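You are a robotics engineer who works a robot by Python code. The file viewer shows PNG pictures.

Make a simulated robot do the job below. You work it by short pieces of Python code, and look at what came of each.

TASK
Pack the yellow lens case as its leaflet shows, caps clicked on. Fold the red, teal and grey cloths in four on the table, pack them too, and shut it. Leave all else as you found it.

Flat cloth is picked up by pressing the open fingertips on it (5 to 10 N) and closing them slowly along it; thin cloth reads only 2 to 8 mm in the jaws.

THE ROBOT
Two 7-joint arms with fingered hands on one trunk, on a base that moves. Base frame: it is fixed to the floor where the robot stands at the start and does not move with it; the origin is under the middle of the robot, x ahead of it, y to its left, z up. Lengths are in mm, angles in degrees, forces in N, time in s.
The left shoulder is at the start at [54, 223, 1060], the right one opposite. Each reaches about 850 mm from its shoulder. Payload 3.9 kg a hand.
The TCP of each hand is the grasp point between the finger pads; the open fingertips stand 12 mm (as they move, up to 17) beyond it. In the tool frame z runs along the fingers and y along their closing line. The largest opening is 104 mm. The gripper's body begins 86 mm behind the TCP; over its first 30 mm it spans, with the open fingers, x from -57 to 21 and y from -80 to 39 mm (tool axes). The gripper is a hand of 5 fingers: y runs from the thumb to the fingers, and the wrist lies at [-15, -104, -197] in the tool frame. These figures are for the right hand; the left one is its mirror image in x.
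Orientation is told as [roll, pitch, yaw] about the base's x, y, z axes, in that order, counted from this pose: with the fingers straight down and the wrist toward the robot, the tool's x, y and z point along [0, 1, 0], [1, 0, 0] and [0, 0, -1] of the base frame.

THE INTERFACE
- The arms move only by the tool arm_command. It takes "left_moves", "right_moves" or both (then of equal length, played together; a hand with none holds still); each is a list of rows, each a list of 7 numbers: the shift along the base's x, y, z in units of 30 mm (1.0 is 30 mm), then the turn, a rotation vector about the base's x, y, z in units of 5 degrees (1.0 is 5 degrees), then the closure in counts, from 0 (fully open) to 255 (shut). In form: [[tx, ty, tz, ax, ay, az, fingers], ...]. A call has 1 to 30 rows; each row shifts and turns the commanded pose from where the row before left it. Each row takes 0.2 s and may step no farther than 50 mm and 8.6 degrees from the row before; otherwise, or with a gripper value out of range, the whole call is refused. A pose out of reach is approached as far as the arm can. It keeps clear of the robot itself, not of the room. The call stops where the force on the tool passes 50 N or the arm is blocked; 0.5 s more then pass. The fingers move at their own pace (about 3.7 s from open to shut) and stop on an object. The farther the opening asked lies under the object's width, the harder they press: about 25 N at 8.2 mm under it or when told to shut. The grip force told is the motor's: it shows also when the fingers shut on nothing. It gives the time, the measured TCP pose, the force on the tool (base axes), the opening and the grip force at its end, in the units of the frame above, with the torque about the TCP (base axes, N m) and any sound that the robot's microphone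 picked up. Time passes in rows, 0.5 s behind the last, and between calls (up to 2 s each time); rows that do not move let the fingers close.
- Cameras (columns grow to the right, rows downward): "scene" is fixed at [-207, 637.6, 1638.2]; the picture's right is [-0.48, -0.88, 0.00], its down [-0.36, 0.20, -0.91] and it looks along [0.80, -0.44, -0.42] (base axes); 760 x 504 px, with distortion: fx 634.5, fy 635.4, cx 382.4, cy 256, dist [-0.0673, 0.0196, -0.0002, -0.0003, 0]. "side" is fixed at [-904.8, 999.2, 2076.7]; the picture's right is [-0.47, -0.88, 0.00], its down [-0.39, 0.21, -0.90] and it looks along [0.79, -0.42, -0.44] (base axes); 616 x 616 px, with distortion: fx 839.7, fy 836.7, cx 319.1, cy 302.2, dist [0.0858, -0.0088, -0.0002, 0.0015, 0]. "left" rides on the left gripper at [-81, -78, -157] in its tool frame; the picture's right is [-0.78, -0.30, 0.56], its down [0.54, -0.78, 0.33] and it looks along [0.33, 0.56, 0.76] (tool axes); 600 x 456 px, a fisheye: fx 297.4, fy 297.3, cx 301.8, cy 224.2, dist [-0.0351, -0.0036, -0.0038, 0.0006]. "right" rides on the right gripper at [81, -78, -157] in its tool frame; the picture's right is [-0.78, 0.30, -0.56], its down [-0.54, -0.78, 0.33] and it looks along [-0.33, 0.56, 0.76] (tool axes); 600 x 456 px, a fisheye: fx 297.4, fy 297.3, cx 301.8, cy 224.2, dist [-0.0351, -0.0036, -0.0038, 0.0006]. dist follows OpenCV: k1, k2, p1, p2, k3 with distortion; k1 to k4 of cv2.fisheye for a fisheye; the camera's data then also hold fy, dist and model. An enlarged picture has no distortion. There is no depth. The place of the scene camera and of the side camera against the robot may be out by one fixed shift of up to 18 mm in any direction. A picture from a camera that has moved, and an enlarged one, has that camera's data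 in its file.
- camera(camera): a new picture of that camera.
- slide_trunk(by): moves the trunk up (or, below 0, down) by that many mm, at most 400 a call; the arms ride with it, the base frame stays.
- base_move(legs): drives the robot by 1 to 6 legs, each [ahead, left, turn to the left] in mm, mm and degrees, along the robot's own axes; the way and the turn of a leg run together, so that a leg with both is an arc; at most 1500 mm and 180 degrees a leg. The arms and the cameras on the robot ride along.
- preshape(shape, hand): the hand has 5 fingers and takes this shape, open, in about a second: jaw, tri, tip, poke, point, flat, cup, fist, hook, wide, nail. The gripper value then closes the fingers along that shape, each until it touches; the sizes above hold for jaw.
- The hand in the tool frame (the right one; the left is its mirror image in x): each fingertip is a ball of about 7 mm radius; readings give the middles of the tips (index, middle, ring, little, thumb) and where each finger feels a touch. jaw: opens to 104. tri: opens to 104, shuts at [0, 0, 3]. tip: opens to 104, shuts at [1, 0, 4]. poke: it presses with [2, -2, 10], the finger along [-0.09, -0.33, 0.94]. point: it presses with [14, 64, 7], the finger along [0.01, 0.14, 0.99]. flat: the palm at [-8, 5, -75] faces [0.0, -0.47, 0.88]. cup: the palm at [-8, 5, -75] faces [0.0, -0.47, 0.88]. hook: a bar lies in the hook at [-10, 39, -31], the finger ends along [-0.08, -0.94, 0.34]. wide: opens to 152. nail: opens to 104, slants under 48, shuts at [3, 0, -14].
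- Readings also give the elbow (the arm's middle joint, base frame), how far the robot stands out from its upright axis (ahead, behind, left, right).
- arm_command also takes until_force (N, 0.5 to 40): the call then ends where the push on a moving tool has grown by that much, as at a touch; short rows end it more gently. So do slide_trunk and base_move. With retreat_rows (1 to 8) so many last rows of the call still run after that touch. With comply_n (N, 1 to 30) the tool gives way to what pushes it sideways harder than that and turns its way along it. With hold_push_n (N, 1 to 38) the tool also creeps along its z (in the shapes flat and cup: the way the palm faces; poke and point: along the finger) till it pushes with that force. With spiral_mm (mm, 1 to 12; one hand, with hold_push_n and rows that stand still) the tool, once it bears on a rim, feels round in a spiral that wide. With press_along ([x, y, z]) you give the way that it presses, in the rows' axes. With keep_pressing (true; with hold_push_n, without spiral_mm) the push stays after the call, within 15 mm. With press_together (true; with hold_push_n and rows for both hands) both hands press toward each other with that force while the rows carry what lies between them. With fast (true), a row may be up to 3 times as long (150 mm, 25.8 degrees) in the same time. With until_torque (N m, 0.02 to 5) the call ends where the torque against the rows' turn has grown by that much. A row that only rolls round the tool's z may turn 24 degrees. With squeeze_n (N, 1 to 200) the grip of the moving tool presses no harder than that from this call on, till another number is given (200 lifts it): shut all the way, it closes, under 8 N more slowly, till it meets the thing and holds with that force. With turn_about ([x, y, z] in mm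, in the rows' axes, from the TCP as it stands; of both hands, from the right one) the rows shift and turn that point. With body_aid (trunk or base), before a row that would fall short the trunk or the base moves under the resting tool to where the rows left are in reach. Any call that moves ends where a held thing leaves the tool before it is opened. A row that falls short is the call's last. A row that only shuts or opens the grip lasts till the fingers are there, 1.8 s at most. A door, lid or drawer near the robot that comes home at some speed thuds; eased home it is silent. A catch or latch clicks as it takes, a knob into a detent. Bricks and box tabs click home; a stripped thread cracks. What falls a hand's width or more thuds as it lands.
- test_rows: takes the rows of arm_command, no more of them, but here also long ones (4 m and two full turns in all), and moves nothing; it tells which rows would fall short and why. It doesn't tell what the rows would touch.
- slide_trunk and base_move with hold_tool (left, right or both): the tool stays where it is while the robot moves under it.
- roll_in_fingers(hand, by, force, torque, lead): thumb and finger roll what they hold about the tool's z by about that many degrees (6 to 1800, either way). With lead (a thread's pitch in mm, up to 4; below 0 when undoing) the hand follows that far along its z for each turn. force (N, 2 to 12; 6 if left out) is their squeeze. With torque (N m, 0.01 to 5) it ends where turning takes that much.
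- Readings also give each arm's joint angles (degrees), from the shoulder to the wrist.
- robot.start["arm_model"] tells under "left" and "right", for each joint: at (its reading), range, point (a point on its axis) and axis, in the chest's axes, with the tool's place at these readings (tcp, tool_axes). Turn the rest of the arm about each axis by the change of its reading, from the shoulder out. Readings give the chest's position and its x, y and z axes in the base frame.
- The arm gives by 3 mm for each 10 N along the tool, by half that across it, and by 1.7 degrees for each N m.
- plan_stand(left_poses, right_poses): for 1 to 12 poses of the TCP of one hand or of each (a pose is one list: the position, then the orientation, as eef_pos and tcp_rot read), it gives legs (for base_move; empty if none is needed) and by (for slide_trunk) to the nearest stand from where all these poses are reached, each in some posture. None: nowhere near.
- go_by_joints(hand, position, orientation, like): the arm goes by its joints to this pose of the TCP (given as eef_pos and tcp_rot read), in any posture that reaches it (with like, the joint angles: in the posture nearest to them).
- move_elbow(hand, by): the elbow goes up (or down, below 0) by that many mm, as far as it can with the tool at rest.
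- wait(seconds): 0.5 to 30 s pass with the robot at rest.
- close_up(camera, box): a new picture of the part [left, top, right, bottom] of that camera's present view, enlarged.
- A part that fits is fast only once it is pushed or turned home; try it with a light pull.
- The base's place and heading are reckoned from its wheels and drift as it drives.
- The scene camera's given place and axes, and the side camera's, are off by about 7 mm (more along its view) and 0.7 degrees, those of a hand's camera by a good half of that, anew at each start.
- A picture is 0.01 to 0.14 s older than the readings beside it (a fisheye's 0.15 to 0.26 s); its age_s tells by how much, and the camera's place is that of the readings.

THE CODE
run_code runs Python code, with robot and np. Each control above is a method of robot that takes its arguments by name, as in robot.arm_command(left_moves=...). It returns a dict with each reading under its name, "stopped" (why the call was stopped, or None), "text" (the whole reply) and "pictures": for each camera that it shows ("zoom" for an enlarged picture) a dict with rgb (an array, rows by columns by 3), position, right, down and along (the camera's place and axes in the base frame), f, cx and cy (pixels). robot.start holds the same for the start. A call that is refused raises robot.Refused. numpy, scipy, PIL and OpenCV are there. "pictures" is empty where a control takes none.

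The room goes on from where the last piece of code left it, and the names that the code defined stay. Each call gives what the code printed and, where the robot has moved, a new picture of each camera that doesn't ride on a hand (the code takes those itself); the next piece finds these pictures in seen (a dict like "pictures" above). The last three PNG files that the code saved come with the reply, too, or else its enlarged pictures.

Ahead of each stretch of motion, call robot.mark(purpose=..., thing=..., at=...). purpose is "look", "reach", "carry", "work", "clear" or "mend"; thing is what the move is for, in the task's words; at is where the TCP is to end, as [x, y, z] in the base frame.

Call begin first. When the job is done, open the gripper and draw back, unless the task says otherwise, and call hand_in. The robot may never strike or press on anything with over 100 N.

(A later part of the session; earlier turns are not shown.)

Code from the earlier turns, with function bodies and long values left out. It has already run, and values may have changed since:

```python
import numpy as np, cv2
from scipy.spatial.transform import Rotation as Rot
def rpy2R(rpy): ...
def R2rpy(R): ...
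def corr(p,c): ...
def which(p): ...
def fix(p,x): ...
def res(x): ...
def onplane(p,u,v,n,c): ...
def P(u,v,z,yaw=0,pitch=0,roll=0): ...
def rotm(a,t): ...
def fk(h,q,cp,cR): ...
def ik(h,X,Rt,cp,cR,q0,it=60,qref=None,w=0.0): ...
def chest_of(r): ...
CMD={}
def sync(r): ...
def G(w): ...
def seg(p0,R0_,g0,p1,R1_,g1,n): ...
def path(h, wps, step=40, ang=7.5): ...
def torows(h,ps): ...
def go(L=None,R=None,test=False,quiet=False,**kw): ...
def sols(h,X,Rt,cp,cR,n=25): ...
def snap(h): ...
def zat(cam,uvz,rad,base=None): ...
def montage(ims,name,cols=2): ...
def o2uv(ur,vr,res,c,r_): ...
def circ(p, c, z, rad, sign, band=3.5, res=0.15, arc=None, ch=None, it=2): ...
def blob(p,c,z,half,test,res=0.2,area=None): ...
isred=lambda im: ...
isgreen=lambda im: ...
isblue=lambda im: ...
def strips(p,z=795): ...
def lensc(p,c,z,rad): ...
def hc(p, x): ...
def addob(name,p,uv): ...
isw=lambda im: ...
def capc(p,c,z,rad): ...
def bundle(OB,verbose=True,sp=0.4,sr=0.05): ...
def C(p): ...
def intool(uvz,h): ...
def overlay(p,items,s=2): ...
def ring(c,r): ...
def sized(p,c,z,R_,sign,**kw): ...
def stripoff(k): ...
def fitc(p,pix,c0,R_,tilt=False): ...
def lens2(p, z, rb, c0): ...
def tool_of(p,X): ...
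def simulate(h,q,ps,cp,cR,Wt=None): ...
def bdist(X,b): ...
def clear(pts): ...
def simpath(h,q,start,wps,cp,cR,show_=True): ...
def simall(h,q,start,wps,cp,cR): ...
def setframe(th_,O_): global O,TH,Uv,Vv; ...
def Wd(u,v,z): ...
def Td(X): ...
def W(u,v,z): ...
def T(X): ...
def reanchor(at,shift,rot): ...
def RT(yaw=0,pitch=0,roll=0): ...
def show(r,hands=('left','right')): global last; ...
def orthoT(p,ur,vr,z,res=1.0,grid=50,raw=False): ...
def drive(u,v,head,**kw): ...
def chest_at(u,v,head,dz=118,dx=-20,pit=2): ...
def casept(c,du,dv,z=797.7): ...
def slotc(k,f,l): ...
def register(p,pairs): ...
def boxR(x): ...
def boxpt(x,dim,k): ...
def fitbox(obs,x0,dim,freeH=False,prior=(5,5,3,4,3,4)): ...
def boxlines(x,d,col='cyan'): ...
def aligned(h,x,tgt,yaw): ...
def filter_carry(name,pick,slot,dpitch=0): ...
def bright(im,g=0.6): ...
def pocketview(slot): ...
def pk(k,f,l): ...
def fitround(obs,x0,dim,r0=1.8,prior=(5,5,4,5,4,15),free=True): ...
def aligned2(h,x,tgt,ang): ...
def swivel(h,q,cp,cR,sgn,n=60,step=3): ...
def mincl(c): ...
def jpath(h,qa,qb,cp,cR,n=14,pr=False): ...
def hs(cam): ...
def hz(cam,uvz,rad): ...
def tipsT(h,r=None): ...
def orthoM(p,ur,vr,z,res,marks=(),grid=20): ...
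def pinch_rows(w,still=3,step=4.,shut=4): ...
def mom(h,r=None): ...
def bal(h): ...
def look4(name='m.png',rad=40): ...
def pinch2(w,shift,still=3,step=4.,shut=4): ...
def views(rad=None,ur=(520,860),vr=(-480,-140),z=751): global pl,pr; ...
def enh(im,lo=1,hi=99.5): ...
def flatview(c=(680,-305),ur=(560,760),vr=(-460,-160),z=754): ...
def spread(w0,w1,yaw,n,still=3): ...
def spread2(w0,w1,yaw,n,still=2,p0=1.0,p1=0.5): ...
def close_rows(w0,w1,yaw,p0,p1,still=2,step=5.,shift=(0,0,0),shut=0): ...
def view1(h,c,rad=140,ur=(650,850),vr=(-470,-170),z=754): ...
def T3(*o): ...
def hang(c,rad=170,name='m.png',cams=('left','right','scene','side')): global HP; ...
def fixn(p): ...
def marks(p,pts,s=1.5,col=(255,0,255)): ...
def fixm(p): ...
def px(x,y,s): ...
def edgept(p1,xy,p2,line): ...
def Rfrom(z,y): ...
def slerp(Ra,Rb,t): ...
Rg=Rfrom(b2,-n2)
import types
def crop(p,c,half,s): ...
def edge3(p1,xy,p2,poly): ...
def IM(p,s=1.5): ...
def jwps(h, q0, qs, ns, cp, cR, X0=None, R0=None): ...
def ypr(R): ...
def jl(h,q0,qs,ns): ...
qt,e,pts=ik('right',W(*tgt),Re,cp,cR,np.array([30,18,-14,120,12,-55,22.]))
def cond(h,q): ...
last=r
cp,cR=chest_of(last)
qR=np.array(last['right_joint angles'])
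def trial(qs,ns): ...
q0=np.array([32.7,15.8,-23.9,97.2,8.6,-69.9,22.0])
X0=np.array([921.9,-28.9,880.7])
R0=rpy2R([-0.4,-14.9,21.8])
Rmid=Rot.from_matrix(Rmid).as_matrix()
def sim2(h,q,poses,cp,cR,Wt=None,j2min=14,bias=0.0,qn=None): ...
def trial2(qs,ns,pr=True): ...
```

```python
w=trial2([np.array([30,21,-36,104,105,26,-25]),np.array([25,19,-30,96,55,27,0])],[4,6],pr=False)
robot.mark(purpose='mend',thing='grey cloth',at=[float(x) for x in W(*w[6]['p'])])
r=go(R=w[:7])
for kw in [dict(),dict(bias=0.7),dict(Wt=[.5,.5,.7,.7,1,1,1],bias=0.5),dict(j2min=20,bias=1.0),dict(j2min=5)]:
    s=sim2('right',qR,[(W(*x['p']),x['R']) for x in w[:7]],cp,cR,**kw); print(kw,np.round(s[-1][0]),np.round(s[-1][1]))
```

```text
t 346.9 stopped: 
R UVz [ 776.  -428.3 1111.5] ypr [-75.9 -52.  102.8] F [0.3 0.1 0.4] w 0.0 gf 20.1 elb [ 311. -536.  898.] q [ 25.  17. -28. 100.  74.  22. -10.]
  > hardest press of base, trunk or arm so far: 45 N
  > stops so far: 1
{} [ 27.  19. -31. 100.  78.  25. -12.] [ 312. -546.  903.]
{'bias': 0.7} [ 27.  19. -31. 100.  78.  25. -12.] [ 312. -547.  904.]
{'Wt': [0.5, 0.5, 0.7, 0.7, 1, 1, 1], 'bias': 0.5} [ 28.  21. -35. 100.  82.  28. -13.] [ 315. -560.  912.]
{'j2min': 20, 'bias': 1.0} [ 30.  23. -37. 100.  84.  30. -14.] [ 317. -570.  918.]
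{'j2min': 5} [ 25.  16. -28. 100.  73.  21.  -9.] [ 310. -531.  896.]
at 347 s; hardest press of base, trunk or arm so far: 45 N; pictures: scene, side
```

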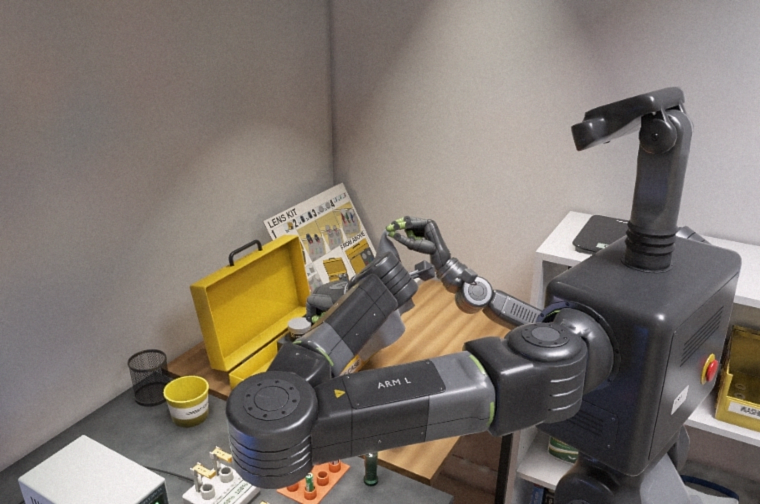

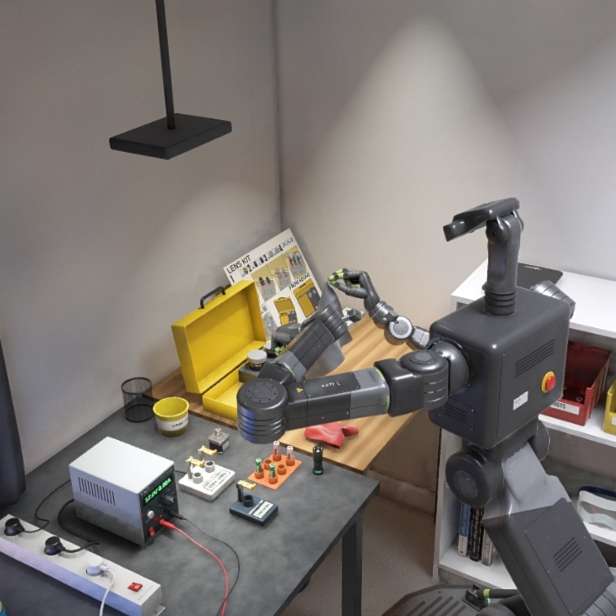

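```python
deps={}
def names(co):
    s=set(co.co_names)
    for c in co.co_consts:
        if isinstance(c,types.CodeType): s|=names(c)
    return s
for k,v in list(globals().items()):
    if isinstance(v,types.FunctionType) and v.__globals__ is globals():
        for n in names(v.__code__):
            if n in globals() and not isinstance(globals()[n],(types.FunctionType,types.ModuleType,type)): deps.setdefault(n,[]).append(k)
for n,v in deps.items(): print(n,v[:8],type(globals()[n]).__name__)
R0=np.array([[0,1,0],[1,0,0],[0,0,-1.]])
sync(last); show(last)
cp,cR=chest_of(last); qR=np.array(last['right_joint angles'])
print(np.round(fk('right',qR,cp,cR)[1],2),np.round(CMD['right']['R'],2))
```

```text
robot ['zoom', 'go', 'drive', 'snap', 'filter_carry', 'sim2'] Robot
R0 ['rpy2R', 'R2rpy', 'P', 'RT', 'show'] ndarray
obs ['res'] list
O ['T', 'W', 'orthoT', 'circ', 'setframe'] ndarray
AM ['fk', 'ik', 'sols', 'simulate', 'swivel'] dict
TH ['chest_at', 'RT', 'show', 'drive', 'setframe', 'reanchor', 'aligned', 'aligned2'] float
rng ['sols'] Generator
last ['show', 'drive', 'zat', 'intool', 'hs', 'aligned', 'filter_carry', 'aligned2'] dict
Vv ['orthoT', 'circ', 'fitc', 'setframe', 'Wd', 'Td'] ndarray
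Uv ['orthoT', 'circ', 'fitc', 'setframe', 'Wd', 'Td'] ndarray
CMD ['sync', 'path', 'torows', 'go', 'jl'] dict
LOG ['go'] list
SZ ['zat'] dict
x ['circ', 'bundle', 'fitc', 'register', 'fitbox', 'fitround'] tuple
STR ['strips'] dict
OB ['addob'] list
MC ['C'] dict
ZZ ['stripoff'] dict
PT ['stripoff'] dict
BOX ['f', 'clear'] dict
CY ['casept'] float
SL ['slotc', 'pk'] dict
Z0 ['bal'] dict
pr ['views'] dict
pl ['views'] dict
HP ['hang'] dict
CX ['fixn'] ndarray
cR ['cond', 'trial', 'trial2'] ndarray
cp ['cond', 'trial', 'trial2'] ndarray
qR ['trial', 'trial2'] ndarray
t 346.9 stopped: 
L UVz [ 700.6 -104.9 1050. ] ypr [-20.1 -15.3   0.1] F [ 0.2  0.5 -0.2] w 60.2 gf 0.0 elb [ 529.  260. 1178.] q [ 89.  67. -79. 139.  47. -77.  71.]
R UVz [ 776.  -428.3 1111.5] ypr [-75.9 -52.  102.8] F [0.3 0.1 0.4] w 0.0 gf 20.1 elb [ 311. -536.  898.] q [ 25.  17. -28. 100.  74.  22. -10.]
  > hardest press of base, trunk or arm so far: 45 N
  > stops so far: 1
[[-0.7  0.4  0.6]
 [ 0.4 -0.4  0.8]
 [ 0.6  0.8  0.1]] [[-0.7  0.4  0.6]
 [ 0.4 -0.4  0.8]
 [ 0.6  0.8  0.1]]
at 347 s; hardest press of base, trunk or arm so far: 45 N; pictures: none, as the robot has not moved
```

```python
def trial2(qs,ns,pr=True,h='right'):
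    cp,cR=chest_of(last); q0_=np.array(last[h+'_joint angles'])
    w=jl(h,q0_,qs,ns); poses=[(W(*x['p']),x['R']) for x in w]
    res=[sim2(h,q0_,poses,cp,cR,**kw) for kw in [dict(j2min=5),dict(j2min=10,bias=0.7),dict(Wt=[.5,.5,.7,.7,1,1,1],bias=0.3,j2min=10),dict(j2min=15,bias=0.7)]]
    if pr:
      for i,y in enumerate(w):
        if i%2==1 or i==len(w)-1: print(np.round(y['p']).astype(int),ypr(y['R']),'q',np.round(res[0][i][0]).astype(int),'elbV',[int(s[i][1][1]) for s in res],'j5',[int(s[i][0][4]) for s in res],round(cond(h,res[0][i][0]),2))
    return w
w=trial2([np.array([25,17,-26,100,58,14,-2]),np.array([27,18,-18,104,45,-22,2]),qt],[3,8,9])
```

```text
[ 776 -420 1108] [-72. -59.  98.] q [ 27  20 -31 100  71  21  -9] elbV [-554, -557, -549, -557] j5 [71, 72, 69, 72] 0.18
[ 780 -414 1100] [-61. -64.  87.] q [ 28  21 -31 100  72  15 -13] elbV [-562, -566, -557, -566] j5 [71, 73, 69, 73] 0.14
[ 784 -411 1090] [-44. -66.  71.] q [ 26  18 -24 101  74   1 -21] elbV [-544, -546, -544, -546] j5 [74, 78, 72, 78] 0.08
[ 787 -412 1077] [-28. -65.  54.] q [ 24  11 -14 102  65 -15 -20] elbV [-506, -503, -514, -530] j5 [64, 65, 63, 57] 0.14
[ 788 -419 1063] [-15. -61.  40.] q [ 24   9 -11 103  55 -25 -16] elbV [-499, -504, -510, -531] j5 [55, 54, 54, 50] 0.2
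[ 785 -424 1058] [ -7. -58.  29.] q [ 25   8  -9 106  47 -33 -11] elbV [-495, -506, -510, -532] j5 [47, 46, 45, 43] 0.26
[ 779 -429 1064] [ -3. -56.  21.] q [ 26   6  -7 109  38 -41  -8] elbV [-487, -507, -507, -533] j5 [38, 36, 36, 34] 0.31
[ 772 -443 1072] [ -2. -53.  15.] q [ 27   5  -6 113  29 -47  -3] elbV [-482, -508, -508, -535] j5 [28, 27, 27, 25] 0.35
[ 762 -463 1082] [ -6. -51.  11.] q [ 27   5  -6 117  19 -53   3] elbV [-483, -509, -509, -536] j5 [19, 17, 17, 16] 0.38
[ 749 -489 1095] [-12. -50.  10.] q [ 28   5  -6 121   9 -59   8] elbV [-484, -511, -511, -537] j5 [9, 8, 8, 7] 0.41
at 347 s; hardest press of base, trunk or arm so far: 45 N; pictures: none, as the robot has not moved
```

```python
tgt=(750,-505,1095)
qt,e,pts=ik('right',W(*tgt),RT(-12,-50,10),cp,cR,np.array([28,10,-8,120,10,-57,12.]))
robot.mark(purpose='mend',thing='grey cloth',at=[float(x) for x in W(*tgt)])
r=go(R=w[:7])
q=np.array(last['right_joint angles']); el=T(np.array(last['right_elbow']))
if q[5]<-2 and q[4]<85 and el[1]>-560:
    w2=trial2([np.array([27,14,-14,106,42,-30,-3]),qt],[5,8])
    r=go(R=w2)
```

```text
t 349.6 stopped: 
R UVz [ 785.9 -410.6 1084. ] ypr [-35.7 -65.7  61.7] F [0.6 0.1 0.9] w 0.0 gf 20.1 elb [ 313. -518.  892.] q [ 24.  13. -17. 102.  70.  -9. -23.]
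  > hardest press of base, trunk or arm so far: 45 N
  > stops so far: 1
[ 785 -408 1077] [-18. -65.  44.] q [ 25  11 -14 103  61 -19 -19] elbV [-509, -510, -513, -531] j5 [61, 61, 60, 57] 0.16
[ 787 -417 1065] [ -6. -61.  30.] q [ 26   9 -11 105  51 -29 -14] elbV [-501, -506, -510, -532] j5 [50, 50, 49, 46] 0.23
[ 785 -431 1063] [ -2. -57.  21.] q [ 26   8  -8 107  41 -37 -10] elbV [-494, -507, -508, -533] j5 [41, 40, 40, 37] 0.29
[ 778 -446 1072] [ -1. -55.  16.] q [ 27   6  -6 111  33 -44  -6] elbV [-488, -508, -508, -535] j5 [33, 32, 32, 29] 0.33
[ 769 -466 1081] [ -4. -53.  12.] q [ 27   5  -4 115  25 -50  -3] elbV [-483, -509, -509, -536] j5 [25, 23, 23, 22] 0.37
[ 757 -491 1090] [ -9. -51.  10.] q [ 28   5  -3 118  17 -56   3] elbV [-484, -511, -511, -537] j5 [16, 15, 15, 14] 0.39
[ 750 -504 1095] [-12. -50.  10.] q [ 29   5  -3 120  13 -59   5] elbV [-485, -511, -511, -537] j5 [12, 12, 12, 11] 0.4
t 353.2 stopped: 
R UVz [ 749.9 -504.9 1095.7] ypr [-12.  -50.1   9.7] F [0.6 0.4 0.7] w 0.0 gf 19.3 elb [ 337. -524.  905.] q [ 29.  12.  -8. 120.  12. -57.  14.]
  > hardest press of base, trunk or arm so far: 45 N
  > stops so far: 1
at 354 s; hardest press of base, trunk or arm so far: 45 N; pictures: scene, side
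```

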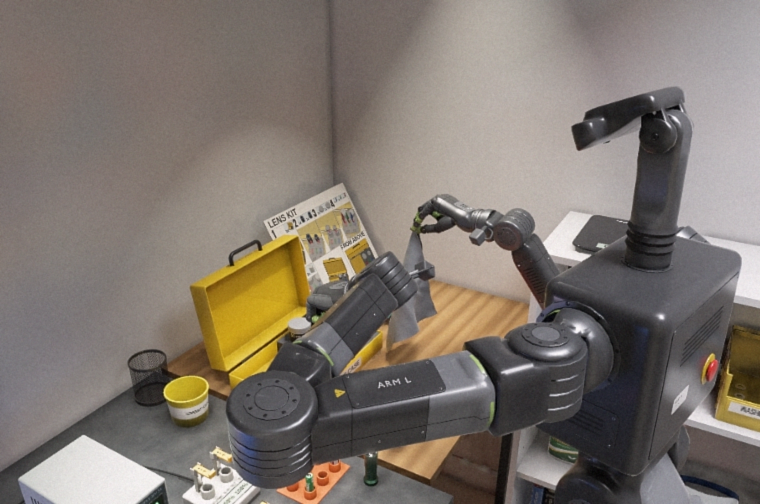

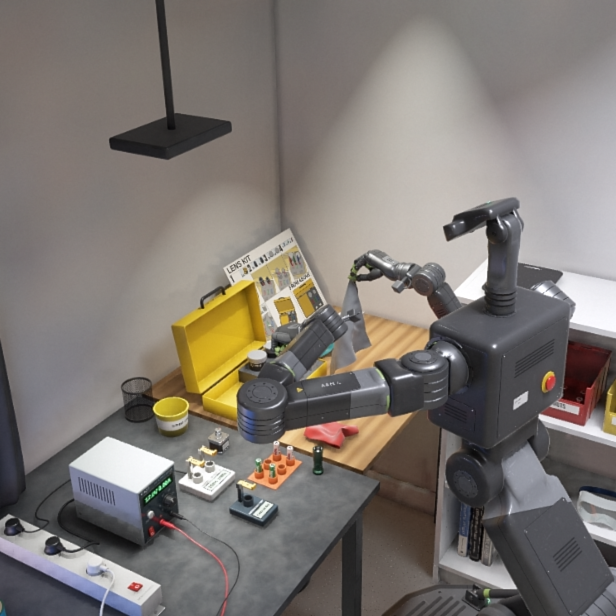

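```python
a=hz('left',(680,-250,760),100); b=hz('right',(680,-250,760),100); c=fixm(zat('scene',(680,-250,760),100)); d_=fixm(zat('side',(680,-250,760),100))
montage([enh(IM(a)),enh(IM(b)),enh(IM(c,1.2)),enh(IM(d_,1.48))],'m.png')
print(a['rgb'].shape,c['rgb'].shape,d_['rgb'].shape)
```

```text
(600, 600, 3) (505, 760, 3) (616, 616, 3)
at 360 s; hardest press of base, trunk or arm so far: 45 N; pictures: m.png
```

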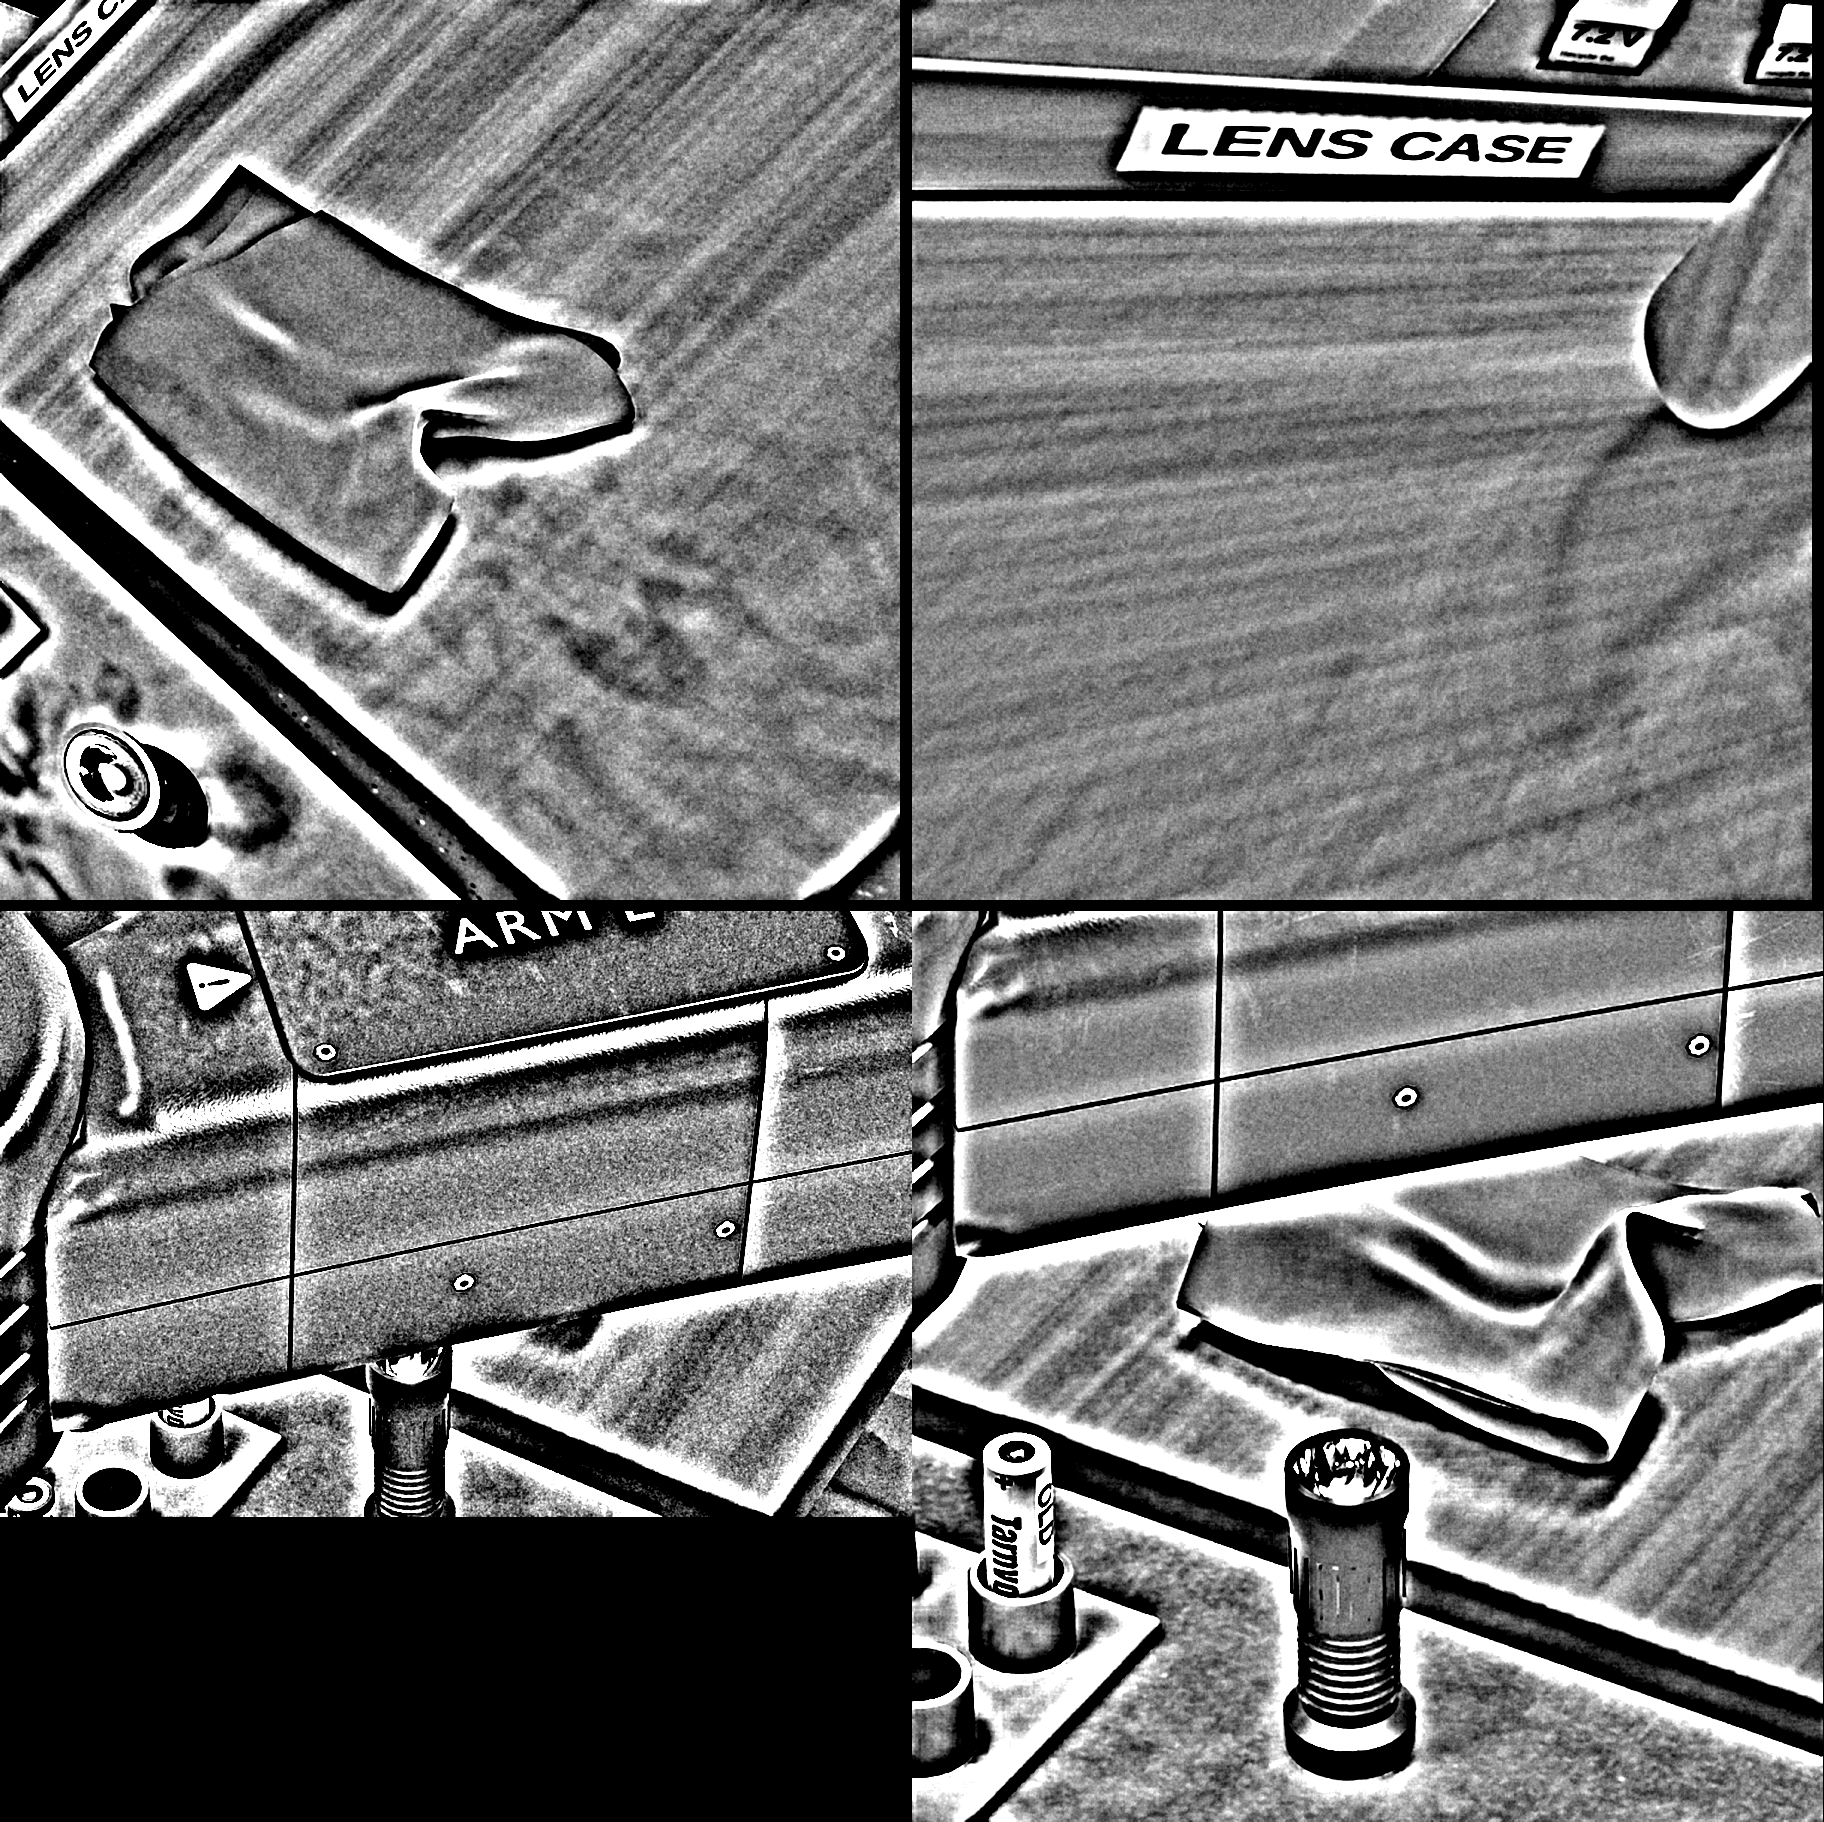

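```python
print('peak',T3((a,*px(425,410,1.5)),(d_,*px(1630-912,1213-912,1.48))))
print('NL',T3((a,*px(397,597,1.5)),(d_,*px(1612-912,1445-912,1.48))))
print('FL',T3((a,*px(92,368,1.5)),(d_,*px(1180-912,1305-912,1.48))))
print('notchL',T3((a,*px(452,497,1.5)),(d_,*px(1665-912,1345-912,1.48))))
orthoM(a,(590,790),(-340,-160),758,0.25).save('m.png')
cp,cR=chest_of(last); qL=np.array(last['left_joint angles'])
XL=CMD['left']['p'];RL=CMD['left']['R']
simpath('left',qL,(XL,RL),[('a',(640,-235,880),RT(-8,-15)),('b',(655,-243,770),RT(-8,-15)),('c',(690,-245,900),RT(-5,-25)),('d',(830,-250,960),RT(0,-40)),('e',(985,-255,900),RT(0,-40)),('f',(915,-255,780),RT(0,-30))],cp,cR)
```

```text
peak (array([ 643.3, -253.1,  784.8]), [1.3, 1.3])
NL (array([ 619.2, -202.5,  762.7]), [2.0, 2.0])
FL (array([ 731.3, -203.5,  757.8]), [1.8, 1.8])
notchL (array([ 626.9, -239.2,  763.7]), [2.2, 2.2])
a err 0.1 q [  68.   29.  -97.  128.   12. -103.  102.] elb [ 607.   81. 1058.] {'shelf': 385, 'scale': 403, 'wall': 655, 'lid': 452}
b err 0.3 q [  59.   26. -104.  112.    0.  -90.  107.] elb [ 587.   74. 1015.] {'shelf': 378, 'scale': 403, 'wall': 647, 'lid': 469}
c err 0.1 q [  70.   27.  -98.  122.    4. -103.  102.] elb [ 612.   70. 1066.] {'shelf': 374, 'scale': 391, 'wall': 641, 'lid': 454}
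d err 0.1 q [ 77.  26. -97. 103.  -3. -92. 100.] elb [ 624.   63. 1101.] {'shelf': 368, 'scale': 391, 'wall': 625, 'lid': 343}
e err 0.2 q [ 75.  15. -97.  59.  -4. -59. 104.] elb [ 623.    0. 1084.] {'shelf': 376, 'scale': 414, 'wall': 620, 'lid': 188}
f err 0.0 q [ 65.  15. -99.  61.  -3. -60. 107.] elb [ 603.    1. 1035.] {'shelf': 401, 'scale': 467, 'wall': 620, 'lid': 202}
at 360 s; hardest press of base, trunk or arm so far: 45 N; pictures: m.png
```

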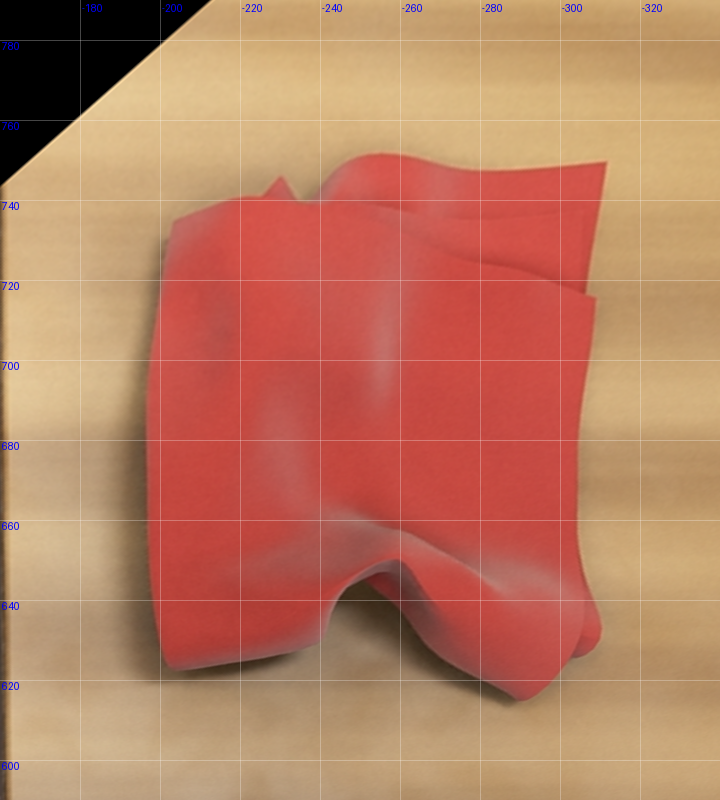

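```python
Rp=RT(-8,-28); gpr=np.array([650,-251.5,773.]); zt=Td(Rp[:,2]); print(zt)
robot.mark(purpose='reach',thing='red cloth',at=[float(x) for x in W(*gpr)])
Lw=[dict(p=(640,-205,915),R=RT(-12,-24),g=G(36),n=6),dict(p=tuple(gpr-42*zt),R=Rp,g=G(26),n=5)]
go(L=Lw,test=True)
r=go(L=Lw)
a=hz('left',tuple(gpr),60); c=fixm(zat('scene',tuple(gpr),70)); d_=fixm(zat('side',tuple(gpr),70))
tp_=tipsT('left')+42*zt
montage([marks(a,[gpr,tp_[0],tp_[1],tp_[4]]),marks(c,[gpr,tp_[0],tp_[1],tp_[4]],1.2),marks(d_,[gpr,tp_[0],tp_[1],tp_[4]],1.48)],'m.png')
```

```text
[ 0.5 -0.1 -0.9]
11 rows: every row is in reach
left fingertips at the last pose, as now bent (base frame): [[707.0, 117.0, 824.0], [699.0, 133.0, 824.0], [631.0, 120.0, 855.0], [623.0, 130.0, 861.0], [641.0, 97.0, 789.0]]
t 363.2 stopped: 
L UVz [ 629.8 -248.8  810.1] ypr [ -8.  -28.   -0.1] F [ 0.1  0.8 -0.4] w 24.5 gf 0.1 elb [579.  59. 997.] q [  56.   23. -108.  118.  -16. -105.  108.]
  > hardest press of base, trunk or arm so far: 45 N
  > stops so far: 1
at 364 s; hardest press of base, trunk or arm so far: 45 N; pictures: scene, side, m.png
```

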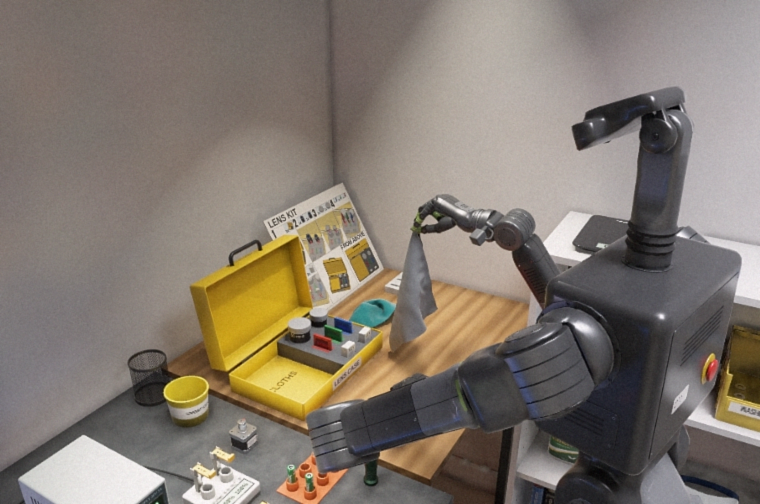

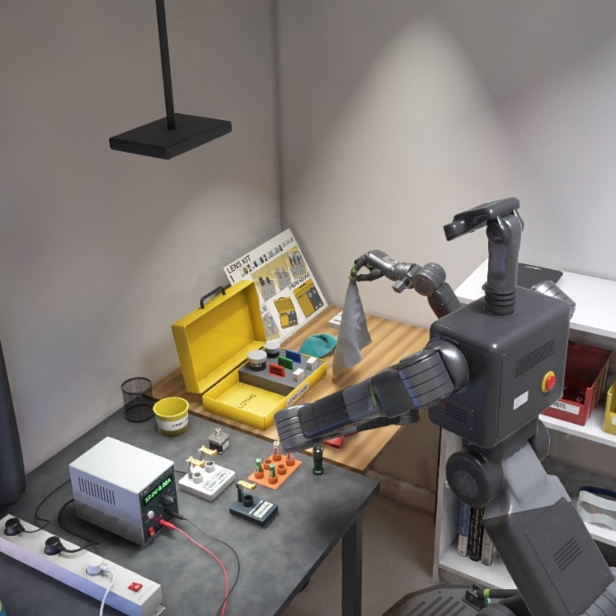

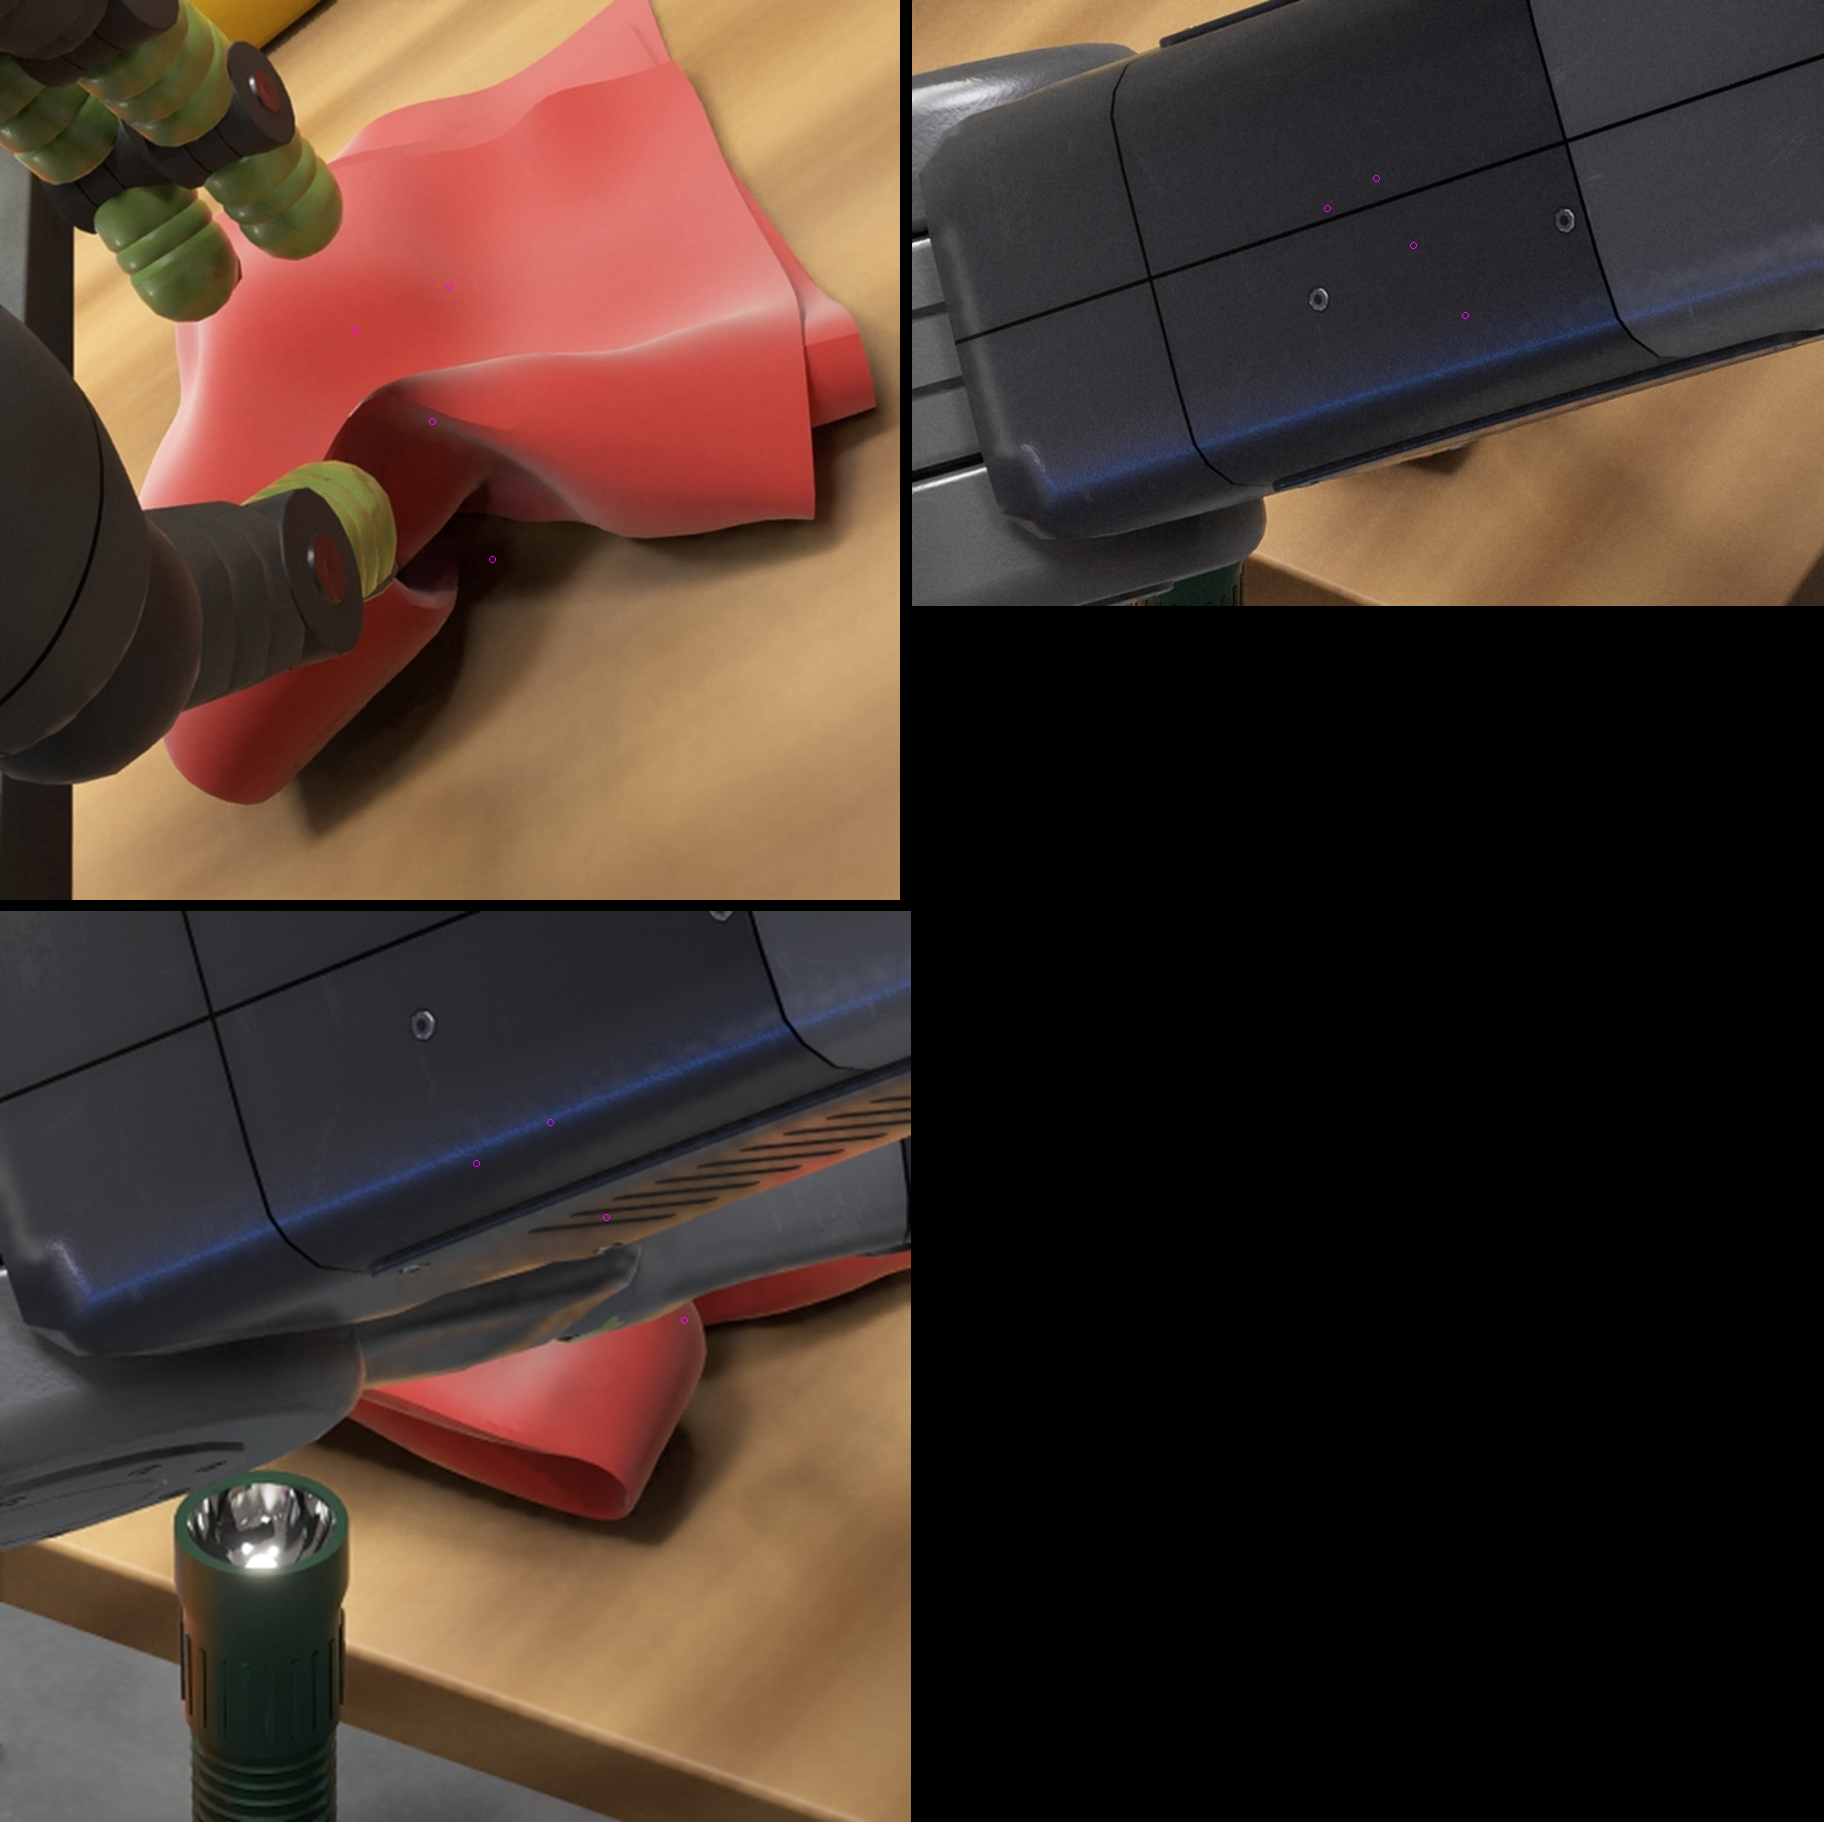

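```python
r=go(L=[dict(p=tuple(gpr-12*zt),n=3),dict(p=tuple(gpr+1*zt),n=3),dict(g=255,n=3)],squeeze_n=20)
a=hz('left',tuple(gpr),70)
IM(a).save('m.png')
```

```text
t 368.6 stopped: 
L UVz [ 650.2 -251.7  772. ] ypr [ -8.  -28.   -0.2] F [-0.3  0.5 -0.2] w 0.0 gf 20.2 elb [572.  61. 987.] q [  54.   23. -108.  110.  -17.  -97.  110.]
  > hardest press of base, trunk or arm so far: 45 N
  > stops so far: 1
at 369 s; hardest press of base, trunk or arm so far: 45 N; pictures: scene, side, m.png
```

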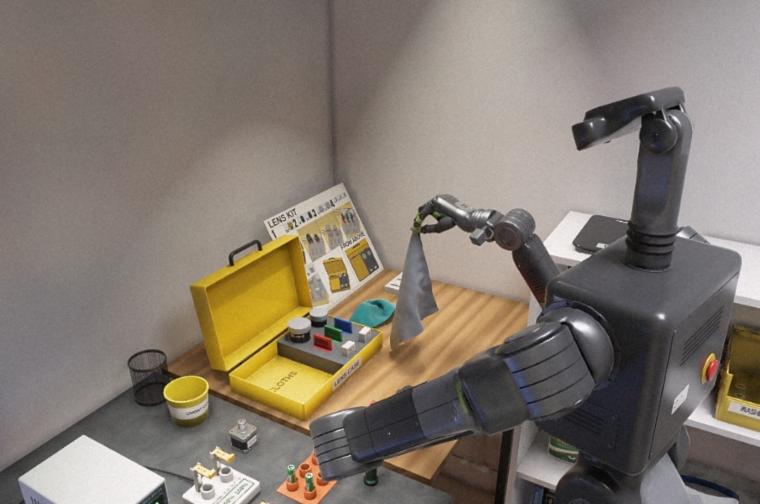

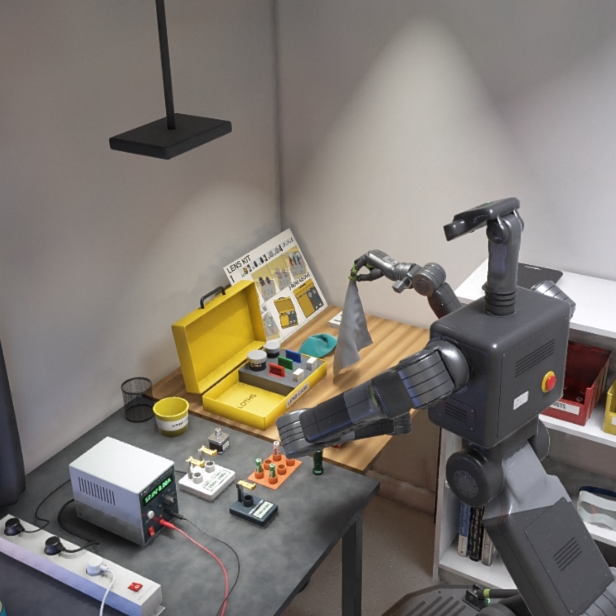

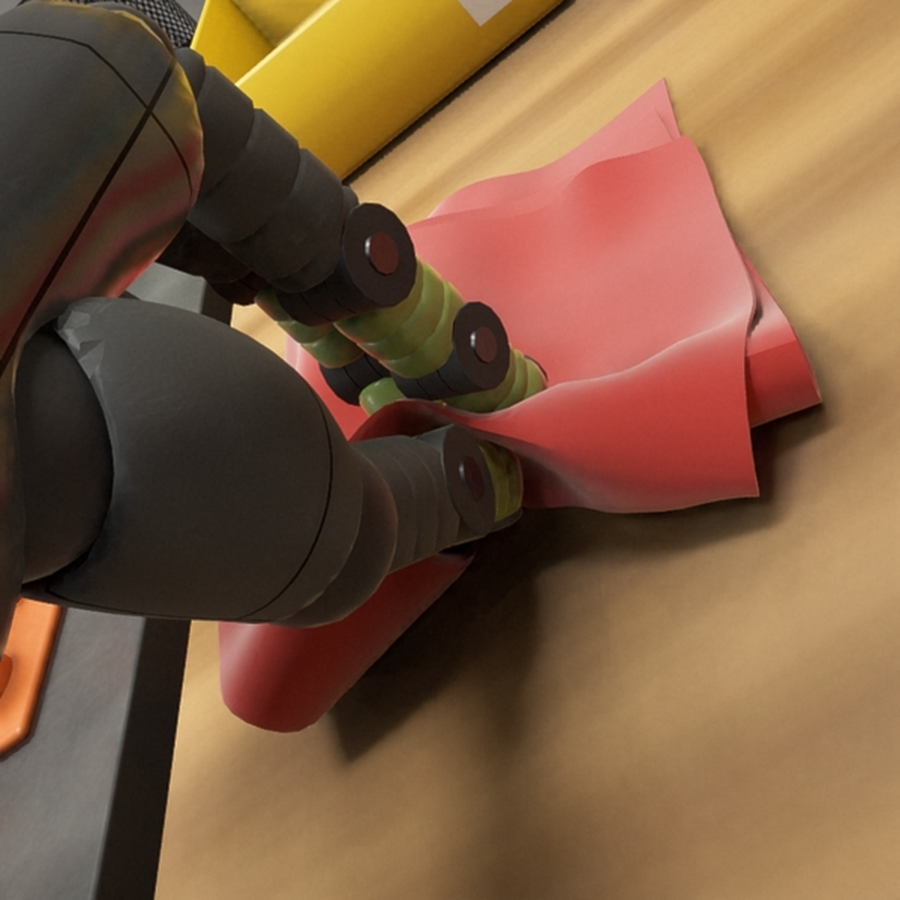

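```python
print(last['left_fingertips'])
robot.mark(purpose='carry',thing='red cloth',at=[float(x) for x in W(905,-255,778)])
r=go(L=[dict(p=(668,-252,815),R=RT(-6,-30),n=4),dict(p=(715,-252,885),R=RT(-4,-34),n=4),dict(p=(770,-252,925),R=RT(-2,-38),n=3)])
hang((785,-252,870),110)
```

```text
[[-10.8, -0.3, 4.0], [9.5, 3.7, 4.9], [24.8, -5.4, -64.5], [36.4, -5.6, -69.5], [1.6, -9.5, 3.6]]
t 371.4 stopped: 
L UVz [ 770.2 -252.1  924. ] ypr [ -2.3 -37.7   0. ] F [-0.1  0.9 -0.8] w 0.0 gf 20.3 elb [ 613.   67. 1065.] q [ 70.  27. -96. 111.  -8. -98. 100.]
  > hardest press of base, trunk or arm so far: 45 N
  > stops so far: 1
at 373 s; hardest press of base, trunk or arm so far: 45 N; pictures: scene, side, m.png
```

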